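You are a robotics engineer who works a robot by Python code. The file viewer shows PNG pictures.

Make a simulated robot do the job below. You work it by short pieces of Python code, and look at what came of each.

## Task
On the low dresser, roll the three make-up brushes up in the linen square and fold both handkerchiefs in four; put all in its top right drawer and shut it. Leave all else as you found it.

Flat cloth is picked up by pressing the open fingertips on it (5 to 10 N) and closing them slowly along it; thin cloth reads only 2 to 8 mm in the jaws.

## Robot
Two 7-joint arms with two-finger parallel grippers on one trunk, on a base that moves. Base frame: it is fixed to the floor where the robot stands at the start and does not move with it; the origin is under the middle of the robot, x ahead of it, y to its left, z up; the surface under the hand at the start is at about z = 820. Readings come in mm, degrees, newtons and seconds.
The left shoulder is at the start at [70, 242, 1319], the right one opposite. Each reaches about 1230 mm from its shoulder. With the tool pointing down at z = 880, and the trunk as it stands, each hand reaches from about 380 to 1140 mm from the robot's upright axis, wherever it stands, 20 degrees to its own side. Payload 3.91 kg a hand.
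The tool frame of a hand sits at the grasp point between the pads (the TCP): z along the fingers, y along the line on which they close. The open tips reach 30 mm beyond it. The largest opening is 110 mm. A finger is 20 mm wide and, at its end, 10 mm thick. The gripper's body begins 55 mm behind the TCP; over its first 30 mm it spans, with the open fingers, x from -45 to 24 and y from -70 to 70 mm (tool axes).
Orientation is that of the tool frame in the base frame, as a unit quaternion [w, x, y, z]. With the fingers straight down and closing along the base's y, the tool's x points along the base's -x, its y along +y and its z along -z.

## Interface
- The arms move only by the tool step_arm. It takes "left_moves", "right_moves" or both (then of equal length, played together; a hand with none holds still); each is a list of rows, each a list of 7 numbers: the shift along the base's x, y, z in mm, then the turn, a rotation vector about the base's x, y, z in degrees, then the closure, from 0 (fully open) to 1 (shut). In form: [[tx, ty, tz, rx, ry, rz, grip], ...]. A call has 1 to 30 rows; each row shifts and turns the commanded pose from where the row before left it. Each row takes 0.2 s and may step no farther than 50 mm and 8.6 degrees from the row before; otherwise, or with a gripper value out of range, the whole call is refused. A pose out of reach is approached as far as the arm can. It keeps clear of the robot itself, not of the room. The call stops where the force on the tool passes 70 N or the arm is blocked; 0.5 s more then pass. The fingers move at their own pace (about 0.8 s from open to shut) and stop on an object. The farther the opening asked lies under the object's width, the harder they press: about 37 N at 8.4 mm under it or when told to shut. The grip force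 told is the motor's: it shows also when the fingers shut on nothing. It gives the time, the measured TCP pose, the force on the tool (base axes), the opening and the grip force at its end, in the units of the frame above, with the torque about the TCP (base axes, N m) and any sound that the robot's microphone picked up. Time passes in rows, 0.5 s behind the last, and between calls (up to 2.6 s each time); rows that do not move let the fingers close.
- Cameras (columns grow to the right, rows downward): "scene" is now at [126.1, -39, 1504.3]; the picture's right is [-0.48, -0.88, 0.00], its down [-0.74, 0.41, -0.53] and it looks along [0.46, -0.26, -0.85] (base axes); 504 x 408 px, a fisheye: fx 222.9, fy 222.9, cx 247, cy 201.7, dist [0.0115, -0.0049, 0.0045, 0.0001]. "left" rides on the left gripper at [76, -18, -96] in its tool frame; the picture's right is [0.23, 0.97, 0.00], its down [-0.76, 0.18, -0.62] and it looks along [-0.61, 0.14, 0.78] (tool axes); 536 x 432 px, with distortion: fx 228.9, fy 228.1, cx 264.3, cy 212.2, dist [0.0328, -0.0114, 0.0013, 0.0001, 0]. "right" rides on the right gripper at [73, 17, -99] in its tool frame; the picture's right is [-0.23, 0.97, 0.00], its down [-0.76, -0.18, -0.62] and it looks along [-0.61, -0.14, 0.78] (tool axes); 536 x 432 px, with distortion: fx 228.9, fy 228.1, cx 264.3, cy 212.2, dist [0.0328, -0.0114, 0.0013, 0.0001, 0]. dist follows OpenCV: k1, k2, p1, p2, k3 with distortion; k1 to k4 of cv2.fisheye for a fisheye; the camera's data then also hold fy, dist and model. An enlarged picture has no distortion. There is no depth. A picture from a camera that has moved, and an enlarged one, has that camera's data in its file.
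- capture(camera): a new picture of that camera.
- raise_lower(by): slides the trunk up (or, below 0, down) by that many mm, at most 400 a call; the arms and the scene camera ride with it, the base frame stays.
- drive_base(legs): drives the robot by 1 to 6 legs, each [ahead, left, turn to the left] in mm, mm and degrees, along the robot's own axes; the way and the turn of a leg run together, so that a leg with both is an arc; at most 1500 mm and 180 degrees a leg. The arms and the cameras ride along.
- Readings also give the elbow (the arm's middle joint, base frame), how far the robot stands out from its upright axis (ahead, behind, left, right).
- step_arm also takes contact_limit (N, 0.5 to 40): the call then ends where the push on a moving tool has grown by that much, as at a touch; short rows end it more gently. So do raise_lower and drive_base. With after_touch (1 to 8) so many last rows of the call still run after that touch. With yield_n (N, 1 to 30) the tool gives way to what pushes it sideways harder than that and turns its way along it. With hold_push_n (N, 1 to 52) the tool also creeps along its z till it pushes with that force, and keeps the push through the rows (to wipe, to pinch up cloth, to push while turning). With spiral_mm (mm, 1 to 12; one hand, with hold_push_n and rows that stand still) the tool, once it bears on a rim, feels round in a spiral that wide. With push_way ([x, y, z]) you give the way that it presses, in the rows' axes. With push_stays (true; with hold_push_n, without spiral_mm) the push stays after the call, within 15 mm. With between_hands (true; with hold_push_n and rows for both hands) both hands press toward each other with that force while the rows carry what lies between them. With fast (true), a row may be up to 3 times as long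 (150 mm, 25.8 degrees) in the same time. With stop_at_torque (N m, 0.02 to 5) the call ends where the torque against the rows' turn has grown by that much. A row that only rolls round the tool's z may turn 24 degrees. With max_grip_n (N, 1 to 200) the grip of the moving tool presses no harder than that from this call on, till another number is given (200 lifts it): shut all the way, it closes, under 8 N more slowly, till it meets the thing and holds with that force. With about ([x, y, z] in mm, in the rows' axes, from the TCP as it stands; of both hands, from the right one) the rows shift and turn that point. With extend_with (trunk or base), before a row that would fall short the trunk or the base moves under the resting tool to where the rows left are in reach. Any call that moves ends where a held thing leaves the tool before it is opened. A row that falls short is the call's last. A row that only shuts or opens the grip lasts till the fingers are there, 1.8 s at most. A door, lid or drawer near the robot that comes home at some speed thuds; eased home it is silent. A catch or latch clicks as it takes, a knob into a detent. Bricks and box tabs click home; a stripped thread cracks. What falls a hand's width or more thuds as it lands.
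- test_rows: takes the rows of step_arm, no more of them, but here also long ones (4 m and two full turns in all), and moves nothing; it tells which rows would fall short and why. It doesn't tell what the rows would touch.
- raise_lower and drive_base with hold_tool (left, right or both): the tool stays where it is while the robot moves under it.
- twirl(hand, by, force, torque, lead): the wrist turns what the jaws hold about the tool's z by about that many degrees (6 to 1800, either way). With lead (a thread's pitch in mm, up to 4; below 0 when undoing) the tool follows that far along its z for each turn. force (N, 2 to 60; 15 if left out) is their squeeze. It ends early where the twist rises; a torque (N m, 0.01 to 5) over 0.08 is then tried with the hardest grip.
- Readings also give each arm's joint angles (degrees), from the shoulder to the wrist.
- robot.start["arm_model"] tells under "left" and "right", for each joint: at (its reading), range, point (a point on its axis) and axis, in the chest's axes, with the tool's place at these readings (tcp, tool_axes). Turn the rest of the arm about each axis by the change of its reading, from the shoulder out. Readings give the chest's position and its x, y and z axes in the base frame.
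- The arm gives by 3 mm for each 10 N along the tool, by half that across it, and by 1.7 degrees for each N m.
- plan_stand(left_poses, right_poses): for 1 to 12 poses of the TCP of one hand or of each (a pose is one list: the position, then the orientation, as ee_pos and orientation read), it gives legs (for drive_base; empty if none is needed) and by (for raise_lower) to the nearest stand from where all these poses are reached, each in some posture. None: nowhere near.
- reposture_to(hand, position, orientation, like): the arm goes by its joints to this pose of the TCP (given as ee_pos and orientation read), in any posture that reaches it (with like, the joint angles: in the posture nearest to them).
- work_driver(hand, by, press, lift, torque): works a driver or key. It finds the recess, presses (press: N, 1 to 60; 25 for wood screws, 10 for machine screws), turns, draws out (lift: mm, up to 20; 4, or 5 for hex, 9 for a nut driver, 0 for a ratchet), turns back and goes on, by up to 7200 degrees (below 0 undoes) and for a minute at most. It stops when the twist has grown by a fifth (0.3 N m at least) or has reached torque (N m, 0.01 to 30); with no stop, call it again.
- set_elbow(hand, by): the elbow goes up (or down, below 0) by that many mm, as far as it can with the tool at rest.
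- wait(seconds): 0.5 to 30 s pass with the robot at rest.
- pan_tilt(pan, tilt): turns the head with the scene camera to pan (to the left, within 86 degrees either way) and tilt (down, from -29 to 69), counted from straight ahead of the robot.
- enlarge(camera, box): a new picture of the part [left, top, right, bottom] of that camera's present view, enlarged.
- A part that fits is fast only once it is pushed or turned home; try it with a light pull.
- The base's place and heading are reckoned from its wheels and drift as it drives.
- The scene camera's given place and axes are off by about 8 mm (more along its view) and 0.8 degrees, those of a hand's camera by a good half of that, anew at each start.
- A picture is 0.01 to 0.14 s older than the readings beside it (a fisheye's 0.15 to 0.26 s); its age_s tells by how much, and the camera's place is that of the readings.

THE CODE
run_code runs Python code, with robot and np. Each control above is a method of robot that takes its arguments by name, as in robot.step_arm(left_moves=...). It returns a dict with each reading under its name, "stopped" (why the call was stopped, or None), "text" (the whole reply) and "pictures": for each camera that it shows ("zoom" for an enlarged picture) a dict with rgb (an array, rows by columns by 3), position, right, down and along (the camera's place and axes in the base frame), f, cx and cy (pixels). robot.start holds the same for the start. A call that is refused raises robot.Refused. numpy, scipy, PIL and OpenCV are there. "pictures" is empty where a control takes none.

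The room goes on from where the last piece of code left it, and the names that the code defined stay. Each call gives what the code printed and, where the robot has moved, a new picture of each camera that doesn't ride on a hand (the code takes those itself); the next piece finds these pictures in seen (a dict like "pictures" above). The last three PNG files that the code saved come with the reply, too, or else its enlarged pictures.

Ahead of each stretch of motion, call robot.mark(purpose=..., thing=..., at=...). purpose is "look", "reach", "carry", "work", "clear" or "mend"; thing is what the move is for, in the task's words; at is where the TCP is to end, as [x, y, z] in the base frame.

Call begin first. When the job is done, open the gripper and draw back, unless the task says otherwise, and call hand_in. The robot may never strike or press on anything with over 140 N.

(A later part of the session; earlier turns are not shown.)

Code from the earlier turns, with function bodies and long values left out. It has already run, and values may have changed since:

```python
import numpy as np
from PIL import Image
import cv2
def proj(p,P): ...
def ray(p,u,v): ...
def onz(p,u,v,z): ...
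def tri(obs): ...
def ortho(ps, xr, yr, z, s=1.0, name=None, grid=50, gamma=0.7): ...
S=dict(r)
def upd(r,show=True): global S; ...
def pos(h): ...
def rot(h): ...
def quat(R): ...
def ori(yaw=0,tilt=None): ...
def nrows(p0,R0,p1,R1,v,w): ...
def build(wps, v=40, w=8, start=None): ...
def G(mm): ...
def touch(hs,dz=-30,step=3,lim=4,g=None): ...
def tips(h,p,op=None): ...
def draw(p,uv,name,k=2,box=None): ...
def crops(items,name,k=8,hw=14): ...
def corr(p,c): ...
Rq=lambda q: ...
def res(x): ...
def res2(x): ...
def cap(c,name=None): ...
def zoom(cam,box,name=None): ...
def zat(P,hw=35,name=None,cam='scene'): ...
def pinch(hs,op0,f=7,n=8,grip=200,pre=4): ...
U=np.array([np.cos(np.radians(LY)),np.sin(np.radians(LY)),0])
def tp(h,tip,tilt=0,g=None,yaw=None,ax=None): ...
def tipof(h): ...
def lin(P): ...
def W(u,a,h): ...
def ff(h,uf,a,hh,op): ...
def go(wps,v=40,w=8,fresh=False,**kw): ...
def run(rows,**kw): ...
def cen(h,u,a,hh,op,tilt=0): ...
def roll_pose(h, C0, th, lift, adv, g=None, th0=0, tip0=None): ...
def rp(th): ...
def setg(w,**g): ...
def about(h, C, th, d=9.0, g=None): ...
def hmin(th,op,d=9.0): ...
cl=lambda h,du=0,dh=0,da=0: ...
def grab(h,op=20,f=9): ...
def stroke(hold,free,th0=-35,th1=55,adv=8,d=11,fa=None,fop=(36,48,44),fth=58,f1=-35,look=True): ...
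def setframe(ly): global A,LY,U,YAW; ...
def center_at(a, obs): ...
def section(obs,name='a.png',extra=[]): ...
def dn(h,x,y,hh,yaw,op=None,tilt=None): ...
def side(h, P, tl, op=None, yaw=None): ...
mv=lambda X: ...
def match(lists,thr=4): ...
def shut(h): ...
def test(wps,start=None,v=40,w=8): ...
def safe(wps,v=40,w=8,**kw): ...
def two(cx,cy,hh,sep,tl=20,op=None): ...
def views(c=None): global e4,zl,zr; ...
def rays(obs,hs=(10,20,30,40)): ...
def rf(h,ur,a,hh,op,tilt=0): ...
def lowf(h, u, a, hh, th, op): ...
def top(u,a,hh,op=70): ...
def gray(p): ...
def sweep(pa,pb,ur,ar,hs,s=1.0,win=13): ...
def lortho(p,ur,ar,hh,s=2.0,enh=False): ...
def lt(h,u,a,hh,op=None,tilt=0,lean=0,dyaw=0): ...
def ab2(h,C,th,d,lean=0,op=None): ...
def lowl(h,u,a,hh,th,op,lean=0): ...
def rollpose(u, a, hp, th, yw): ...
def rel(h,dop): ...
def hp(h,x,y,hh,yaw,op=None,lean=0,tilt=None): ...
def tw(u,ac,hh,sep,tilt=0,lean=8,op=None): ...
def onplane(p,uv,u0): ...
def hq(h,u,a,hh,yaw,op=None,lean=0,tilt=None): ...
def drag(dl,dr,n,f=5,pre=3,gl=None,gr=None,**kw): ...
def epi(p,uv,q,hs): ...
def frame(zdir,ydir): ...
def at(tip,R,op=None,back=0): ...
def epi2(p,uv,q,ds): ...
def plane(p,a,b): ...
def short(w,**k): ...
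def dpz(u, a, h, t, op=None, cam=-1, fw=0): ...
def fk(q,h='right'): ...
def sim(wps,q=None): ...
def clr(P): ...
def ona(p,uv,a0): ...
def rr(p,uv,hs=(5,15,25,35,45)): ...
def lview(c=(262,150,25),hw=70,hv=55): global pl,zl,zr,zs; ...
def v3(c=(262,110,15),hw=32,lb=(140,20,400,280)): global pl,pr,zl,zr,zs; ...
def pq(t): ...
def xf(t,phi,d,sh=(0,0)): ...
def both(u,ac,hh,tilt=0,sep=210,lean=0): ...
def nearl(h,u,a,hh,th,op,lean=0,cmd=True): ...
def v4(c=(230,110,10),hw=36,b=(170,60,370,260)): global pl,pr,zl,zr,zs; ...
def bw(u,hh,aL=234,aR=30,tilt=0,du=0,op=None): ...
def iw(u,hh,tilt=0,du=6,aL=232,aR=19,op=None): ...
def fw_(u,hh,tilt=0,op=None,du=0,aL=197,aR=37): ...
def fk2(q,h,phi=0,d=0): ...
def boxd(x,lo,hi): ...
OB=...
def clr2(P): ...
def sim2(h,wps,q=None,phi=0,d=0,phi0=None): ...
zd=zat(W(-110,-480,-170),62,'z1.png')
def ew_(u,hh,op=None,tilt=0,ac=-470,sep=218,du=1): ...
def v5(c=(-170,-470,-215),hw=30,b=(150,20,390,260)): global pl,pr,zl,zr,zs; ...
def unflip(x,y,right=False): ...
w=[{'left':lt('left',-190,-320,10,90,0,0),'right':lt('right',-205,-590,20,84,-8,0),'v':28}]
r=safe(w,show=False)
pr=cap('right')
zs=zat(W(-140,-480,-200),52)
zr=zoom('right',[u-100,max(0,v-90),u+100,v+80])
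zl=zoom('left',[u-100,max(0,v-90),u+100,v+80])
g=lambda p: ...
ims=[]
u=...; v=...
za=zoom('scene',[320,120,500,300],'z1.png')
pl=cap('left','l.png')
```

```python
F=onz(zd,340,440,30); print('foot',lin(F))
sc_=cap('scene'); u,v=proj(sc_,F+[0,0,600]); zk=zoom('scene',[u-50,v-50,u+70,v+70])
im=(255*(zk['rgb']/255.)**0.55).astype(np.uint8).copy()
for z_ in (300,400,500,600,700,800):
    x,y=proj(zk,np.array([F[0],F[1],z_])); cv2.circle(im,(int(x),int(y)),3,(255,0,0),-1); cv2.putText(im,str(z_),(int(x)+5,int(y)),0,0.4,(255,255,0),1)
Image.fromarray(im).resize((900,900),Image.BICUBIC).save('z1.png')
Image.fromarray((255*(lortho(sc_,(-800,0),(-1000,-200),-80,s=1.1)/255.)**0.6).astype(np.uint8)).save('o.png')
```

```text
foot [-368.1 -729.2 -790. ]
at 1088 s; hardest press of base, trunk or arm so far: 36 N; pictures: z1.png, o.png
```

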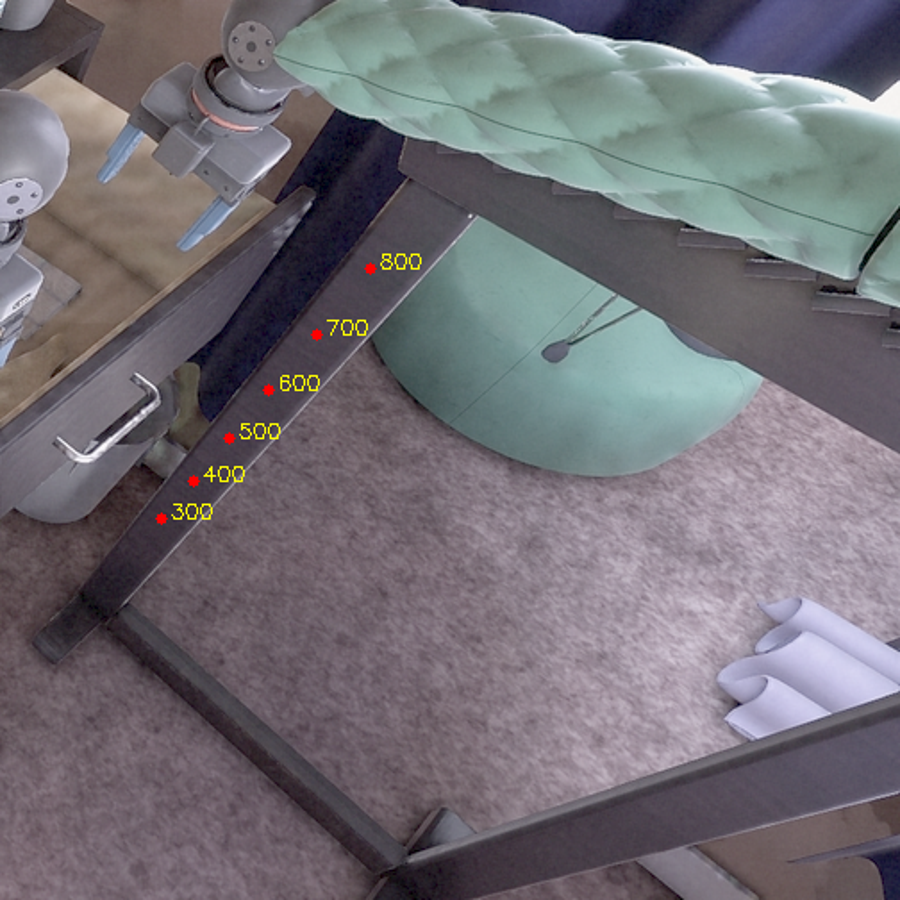

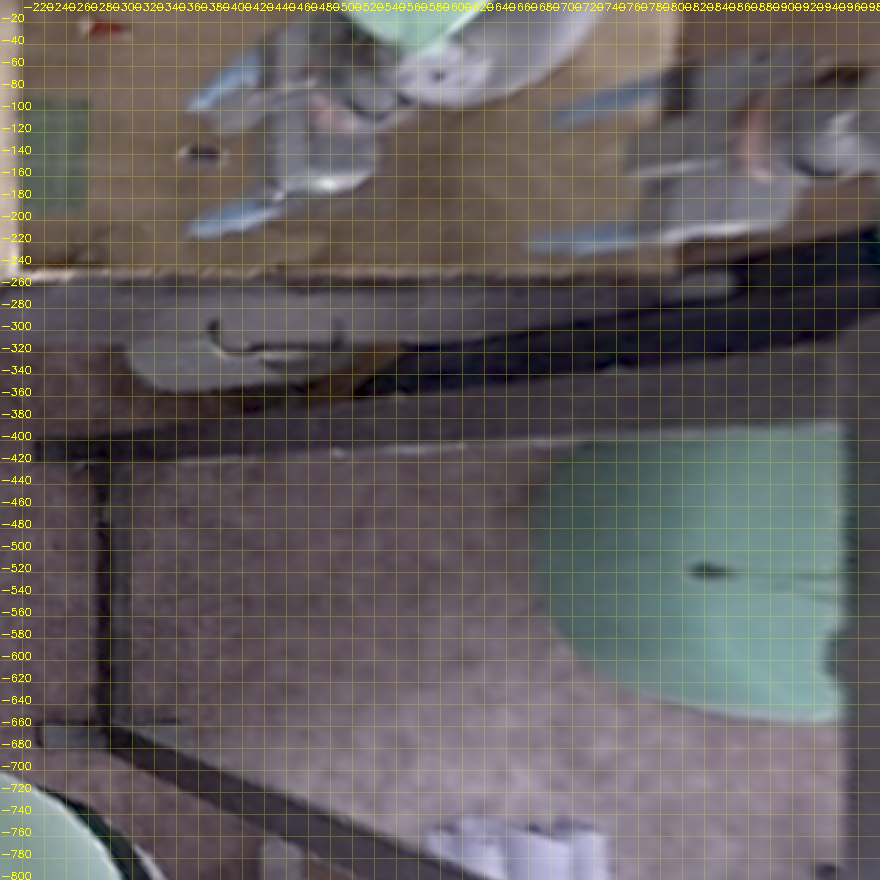

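```python
OB['rack']=((-1100,-900,-820),(-320,-670,220))
w=[{'left':lt('left',-185,-250,70,70,-5,0),'right':lt('right',-275,-545,50,40,-25,-4),'v':30},{'left':lt('left',-170,-120,110,50,-15,0),'right':lt('right',-325,-490,5,0,-45,-8),'v':30},{'left':lt('left',-160,-40,120,45,-20,0),'right':lt('right',-305,-480,-62,0,-55,-8),'v':22}]
print(short(w))
q=sim2('left',w); q=sim2('right',w+[{'right':lt('right',-150,-480,-62,0,-55,-8)},{'right':lt('right',-5,-480,-62,0,-55,-8)}])
p,R,_=lt('right',-5,-480,-62,0,-55,-8); print([lin(p+R.apply(x)).round() for x in([24,70,-55],[-45,70,-55],[24,-70,-55],[-45,-70,-55],[100,17,-99])])
```

```text
every row is in reach
left [  83.   10. -106.  102.   75.  -78.   44.] elbow [ 95. 126. 428.] {'front': 315, 'lwall': 342, 'top': 348, 'glass': 294, 'bottles': 245, 'rack': 441}
left [  88.   18. -110.  121.   68.  -85.   56.] elbow [135. 189. 477.] {'front': 350, 'lwall': 378, 'top': 385, 'glass': 366, 'bottles': 349, 'rack': 567}
left [  90.   23. -114.  131.   63.  -89.   61.] elbow [153. 230. 492.] {'front': 376, 'lwall': 404, 'top': 392, 'glass': 410, 'bottles': 415, 'rack': 644}
right [ 62.  72. -85. 106.  71. -46. -90.] elbow [-836. -470.  416.] {'front': 284, 'lwall': 456, 'top': 444, 'glass': 487, 'bottles': 377, 'rack': 143}
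right [ 46.  79. -83. 114.  36. -19. -60.] elbow [-909. -438.  414.] {'front': 267, 'lwall': 397, 'top': 504, 'glass': 545, 'bottles': 489, 'rack': 210}
right [ 20.  72. -60. 107.   4.  -9. -37.] elbow [-908. -412.  326.] {'front': 218, 'lwall': 351, 'top': 487, 'glass': 543, 'bottles': 493, 'rack': 220}
right [ 41.  60. -76.  98.  16. -16. -45.] elbow [-779. -444.  282.] {'front': 96, 'lwall': 280, 'top': 334, 'glass': 395, 'bottles': 338, 'rack': 220}
right [ 52.  46. -82.  86.  24. -18. -49.] elbow [-643. -449.  262.] {'front': 107, 'lwall': 271, 'top': 193, 'glass': 264, 'bottles': 193, 'rack': 220}
[array([-117., -492.,  -69.]), array([-109., -424.,  -75.]), array([ -37., -492.,   46.]), array([ -29., -424.,   40.]), array([-131., -561.,    5.])]
at 1088 s; hardest press of base, trunk or arm so far: 36 N; pictures: scene
```

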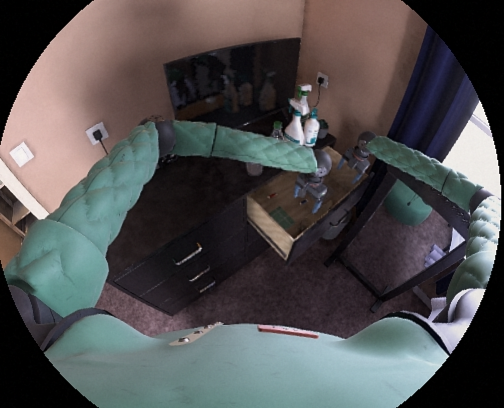

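```python
PT=lambda u:lt('right',u,-482,-62,0,-60,-20)
w=[{'left':lt('left',-185,-260,70,70,-5,0),'right':lt('right',-275,-545,50,40,-25,-8),'v':30},{'left':lt('left',-165,-170,105,55,-12,0),'right':lt('right',-325,-492,5,0,-48,-16),'v':30},{'left':lt('left',-150,-120,115,50,-15,0),'right':PT(-306),'v':22}]
q=sim2('right',w+[{'right':PT(-150)},{'right':PT(-8)}])
robot.mark(purpose='reach',thing='top right drawer',at=list(PT(-290)[0]))
r=safe(w,fresh=True,show=False); print(r['stopped'])
if not r['stopped']:
    r=go([{'right':PT(-280)}],v=3,contact_limit=3,show=False); print(r['stopped'],lin(tipof('right')),S['right_force'])
def dview(du=0,name='z1.png'):
    global zs
    zs=zat(W(-140+du/2,-480,-170),56); Image.fromarray((255*(zs['rgb']/255.)**0.7).astype(np.uint8)).resize((756,756),Image.BICUBIC).save(name)
    Image.fromarray(lortho(zs,(-240+du,100+du//2),(-800,-240),-234,s=1.8,enh=True)).save('o.png')
dview()
```

```text
right [ 62.  72. -86. 108.  64. -47. -84.] elbow [-837. -470.  416.] {'front': 282, 'lwall': 444, 'top': 442, 'glass': 479, 'bottles': 377, 'rack': 158}
right [ 39.  79. -78. 116.   7. -24. -34.] elbow [-913. -433.  401.] {'front': 261, 'lwall': 374, 'top': 503, 'glass': 540, 'bottles': 492, 'rack': 238}
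right [ 17.  70. -60. 109. -34. -23.  -1.] elbow [-909. -404.  308.] {'front': 212, 'lwall': 317, 'top': 486, 'glass': 536, 'bottles': 495, 'rack': 263}
right [ 35.  58. -71. 101. -16. -27. -17.] elbow [-784. -426.  249.] {'front': 78, 'lwall': 234, 'top': 331, 'glass': 383, 'bottles': 339, 'rack': 245}
right [ 45.  45. -76.  88.  -7. -28. -24.] elbow [-653. -427.  222.] {'front': 84, 'lwall': 224, 'top': 191, 'glass': 248, 'bottles': 197, 'rack': 243}
None
stopped in row 6 (right hand): the force on the tool changed by as much as was asked; the commanded pose now lies on the row's line, as far along as the tool got [-293.1 -481.6  -62.4] [-1.7, -0.4, -0.3]
at 1093 s; hardest press of base, trunk or arm so far: 36 N; pictures: scene, z1.png, o.png
```

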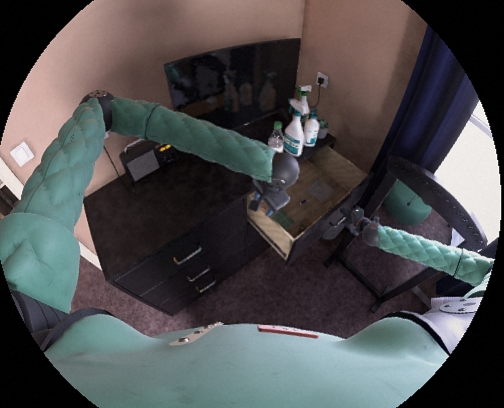

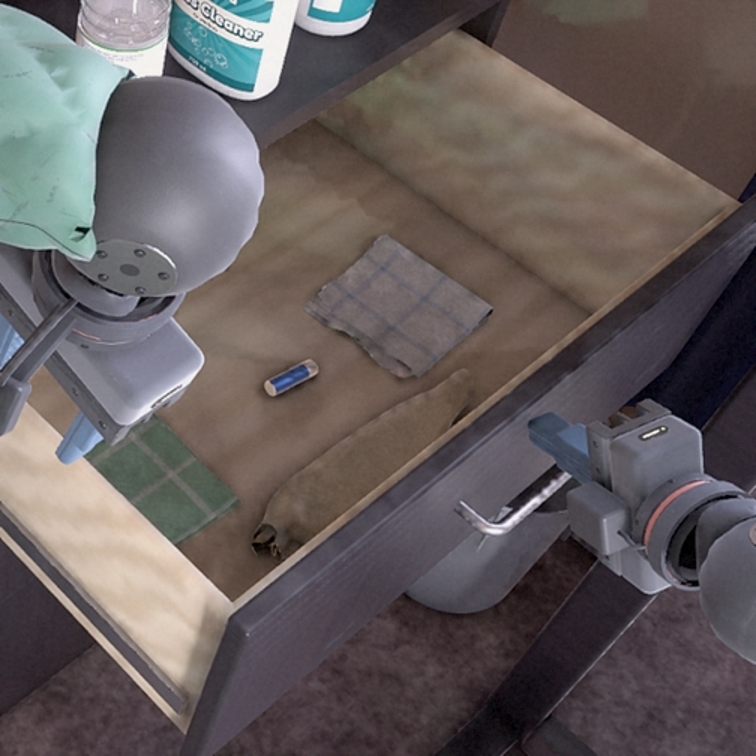

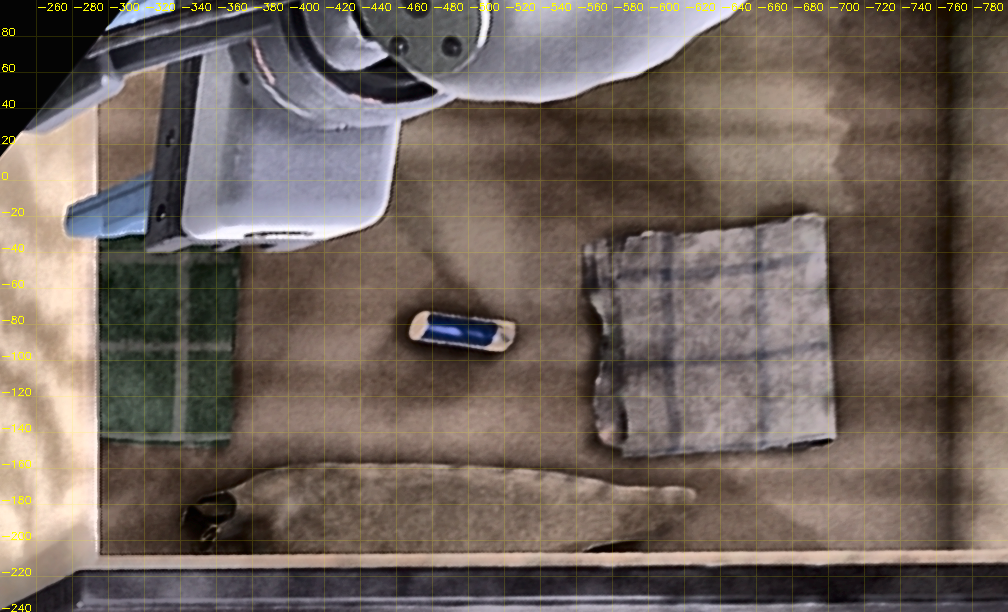

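```python
robot.mark(purpose='work',thing='top right drawer',at=list(PT(-7)[0]))
def push(steps,**kw): return run({'right':[[float(U[0]*s),float(U[1]*s),0,0,0,0,1.] for s in steps]},show=False,**kw)
r=push([2,3,4,6,8,9,10,10,10,10,9,8,6,4,2]); print(r['stopped'],lin(tipof('right')),S['right_force'])
zs=zat(W(-60,-480,-170),56); Image.fromarray((255*(zs['rgb']/255.)**0.7).astype(np.uint8)).resize((756,756),Image.BICUBIC).save('z1.png')
Image.fromarray(lortho(zs,(-140,160),(-800,-240),-234,s=1.8,enh=True)).save('o.png')
```

```text
None [-197.4 -481.1  -62.2] [-17.4, 4.0, -0.3]
at 1097 s; hardest press of base, trunk or arm so far: 36 N; pictures: scene, z1.png, o.png
```

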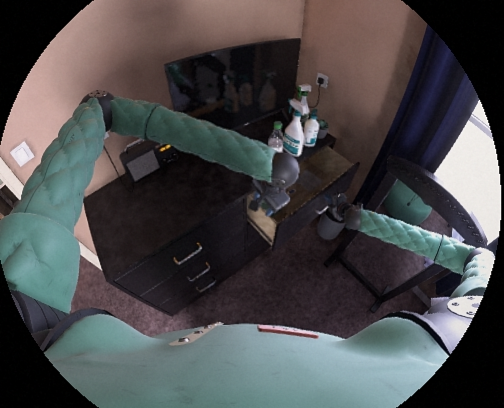

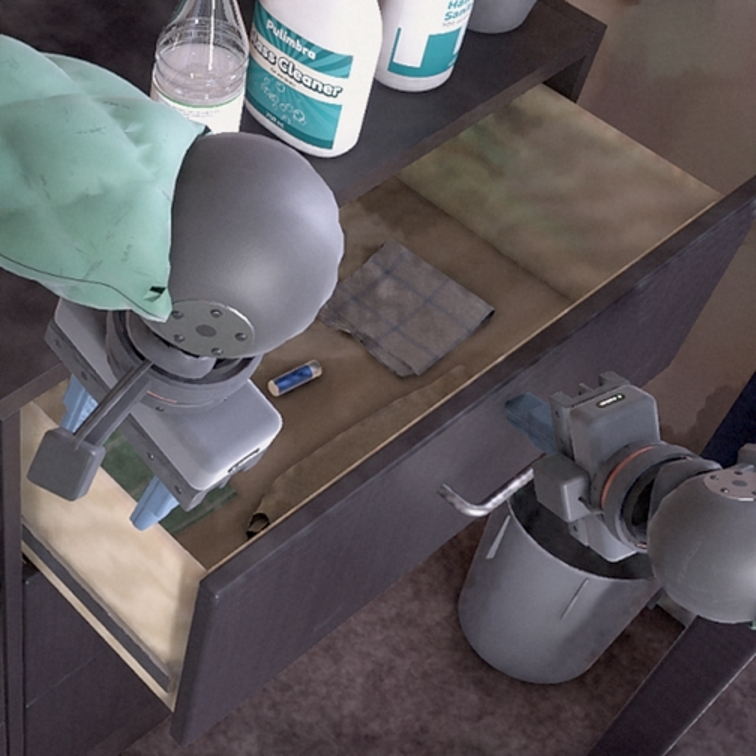

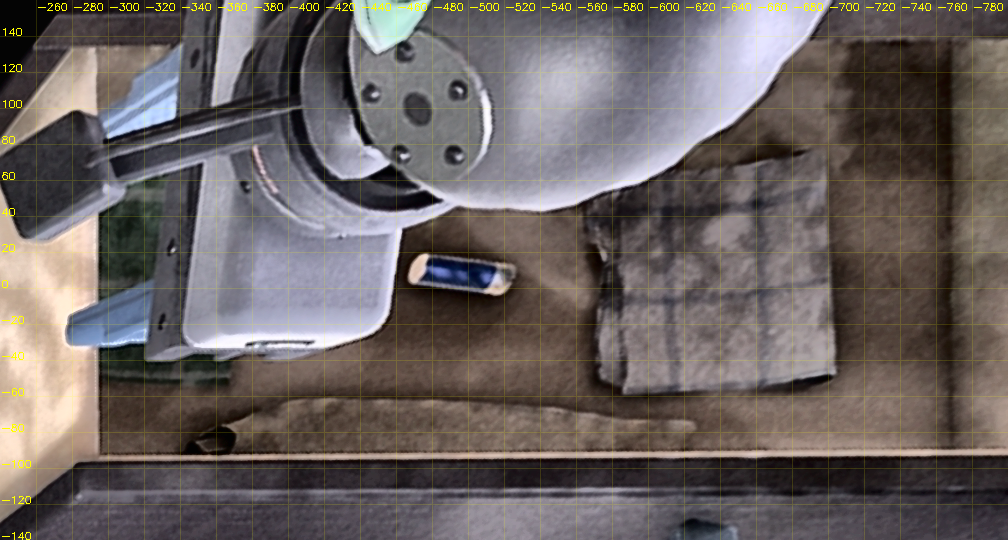

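```python
r=push([2,3,4,6,8,9]+[10]*12+[9,7,5,4,3]); print(r['stopped'],lin(tipof('right')),S['right_force'])
if not r['stopped']:
    r=push([2]*10,contact_limit=10); print(r['stopped'],lin(tipof('right')),S['right_force'],[l for l in r['text'].split('\n') if 'sound' in l or 'hear' in l])
zs=zat(W(0,-420,-100),48); Image.fromarray((255*(zs['rgb']/255.)**0.65).astype(np.uint8)).resize((756,756),Image.BICUBIC).save('z1.png')
pr=cap('right','r.png')
```

```text
None [ -17.1 -480.2  -62.4] [-16.9, 7.1, 2.3]
stopped in row 9 (right hand): the force on the tool changed by as much as was asked; the commanded pose now lies on the row's line, as far along as the tool got [  -5.3 -480.4  -62.6] [-5.7, 0.4, -1.4] ['heard: thud']
at 1104 s; hardest press of base, trunk or arm so far: 36 N; pictures: scene, z1.png, r.png
```

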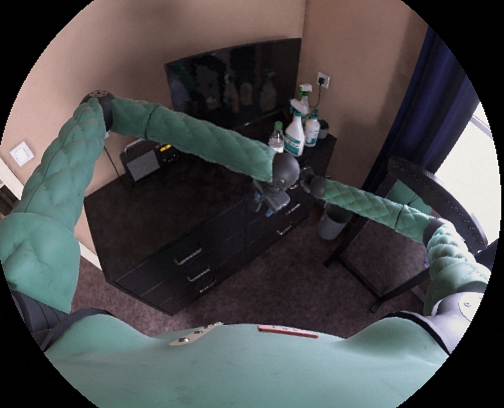

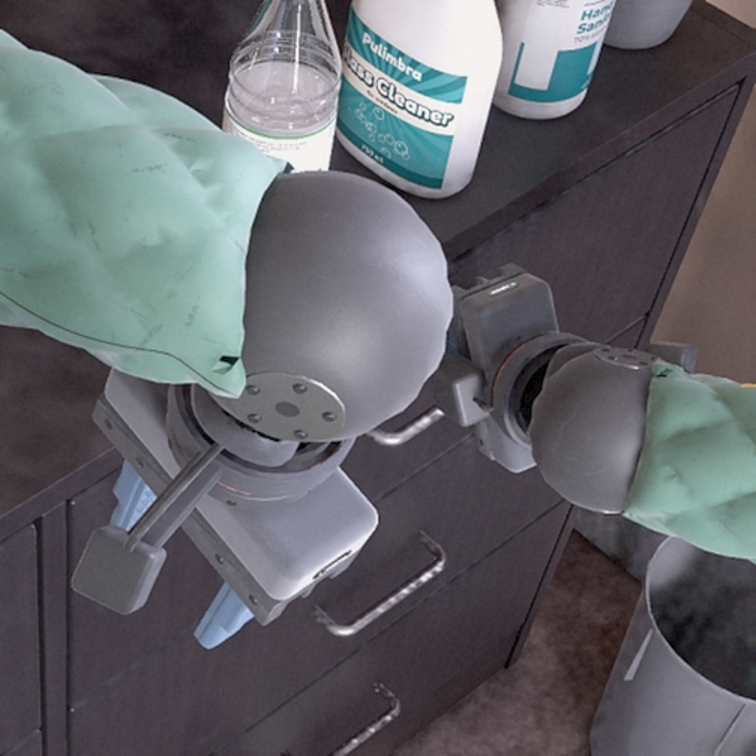

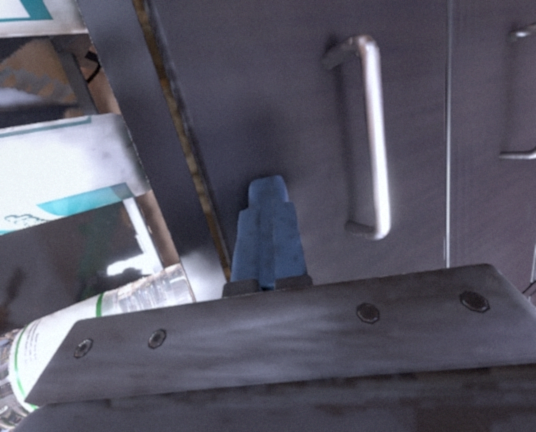

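```python
w=[{'right':lt('right',-45,-482,-50,10,-60,-20),'v':14},{'right':lt('right',-170,-470,50,70,-50,-20),'v':32}]
robot.mark(purpose='clear',thing='top right drawer',at=list(w[-1]['right'][0]))
r=safe(w,fresh=True,show=False); print(r['stopped'],S['right_opening'],S['left_opening'],S['hardest press of base, trunk or arm so far'])
pr=cap('right','r.png'); zs=zat(W(0,-500,-60),50); Image.fromarray((255*(zs['rgb']/255.)**0.6).astype(np.uint8)).resize((756,756),Image.BICUBIC).save('z1.png')
z2=zat(W(0,-740,-120),14); Image.fromarray((255*(z2['rgb']/255.)**0.5).astype(np.uint8)).save('z2.png')
```

```text
None 69.8 51.9 36 N
at 1106 s; hardest press of base, trunk or arm so far: 36 N; pictures: scene, r.png, z1.png, z2.png
```

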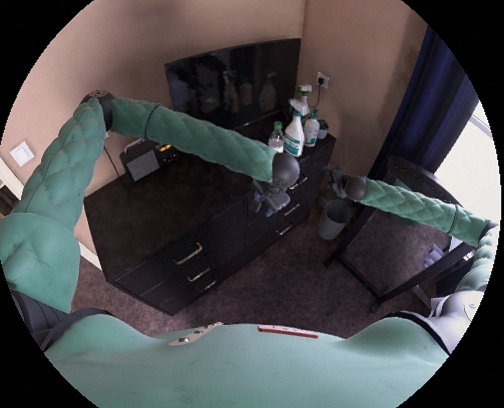

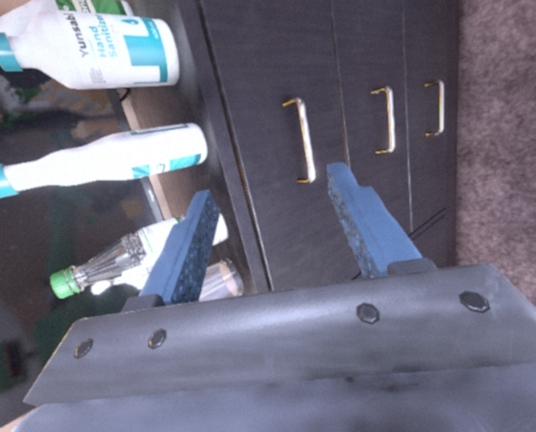

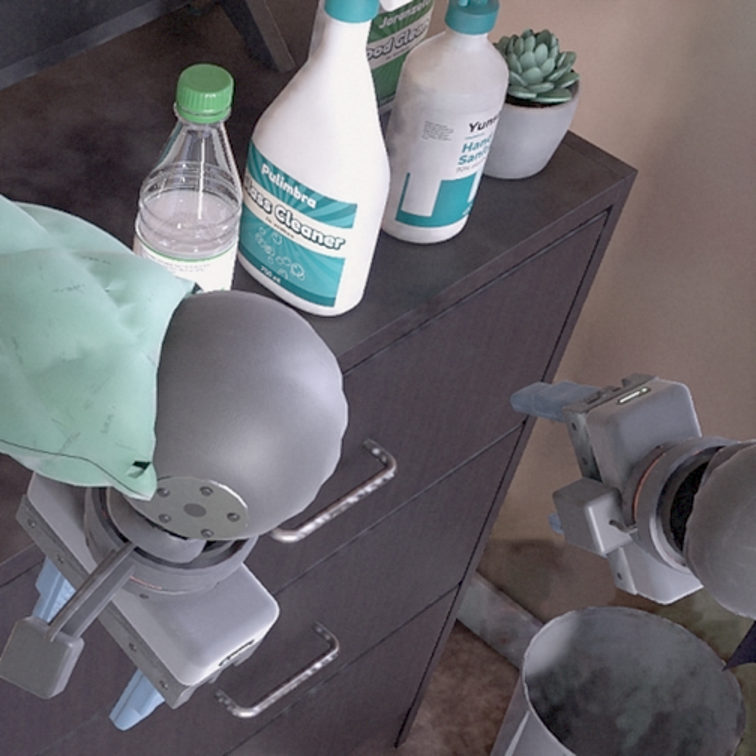

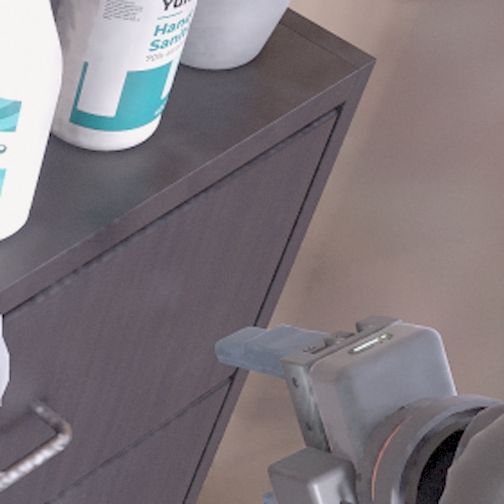

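Request:
hand_in()

```text
Handed in.
```

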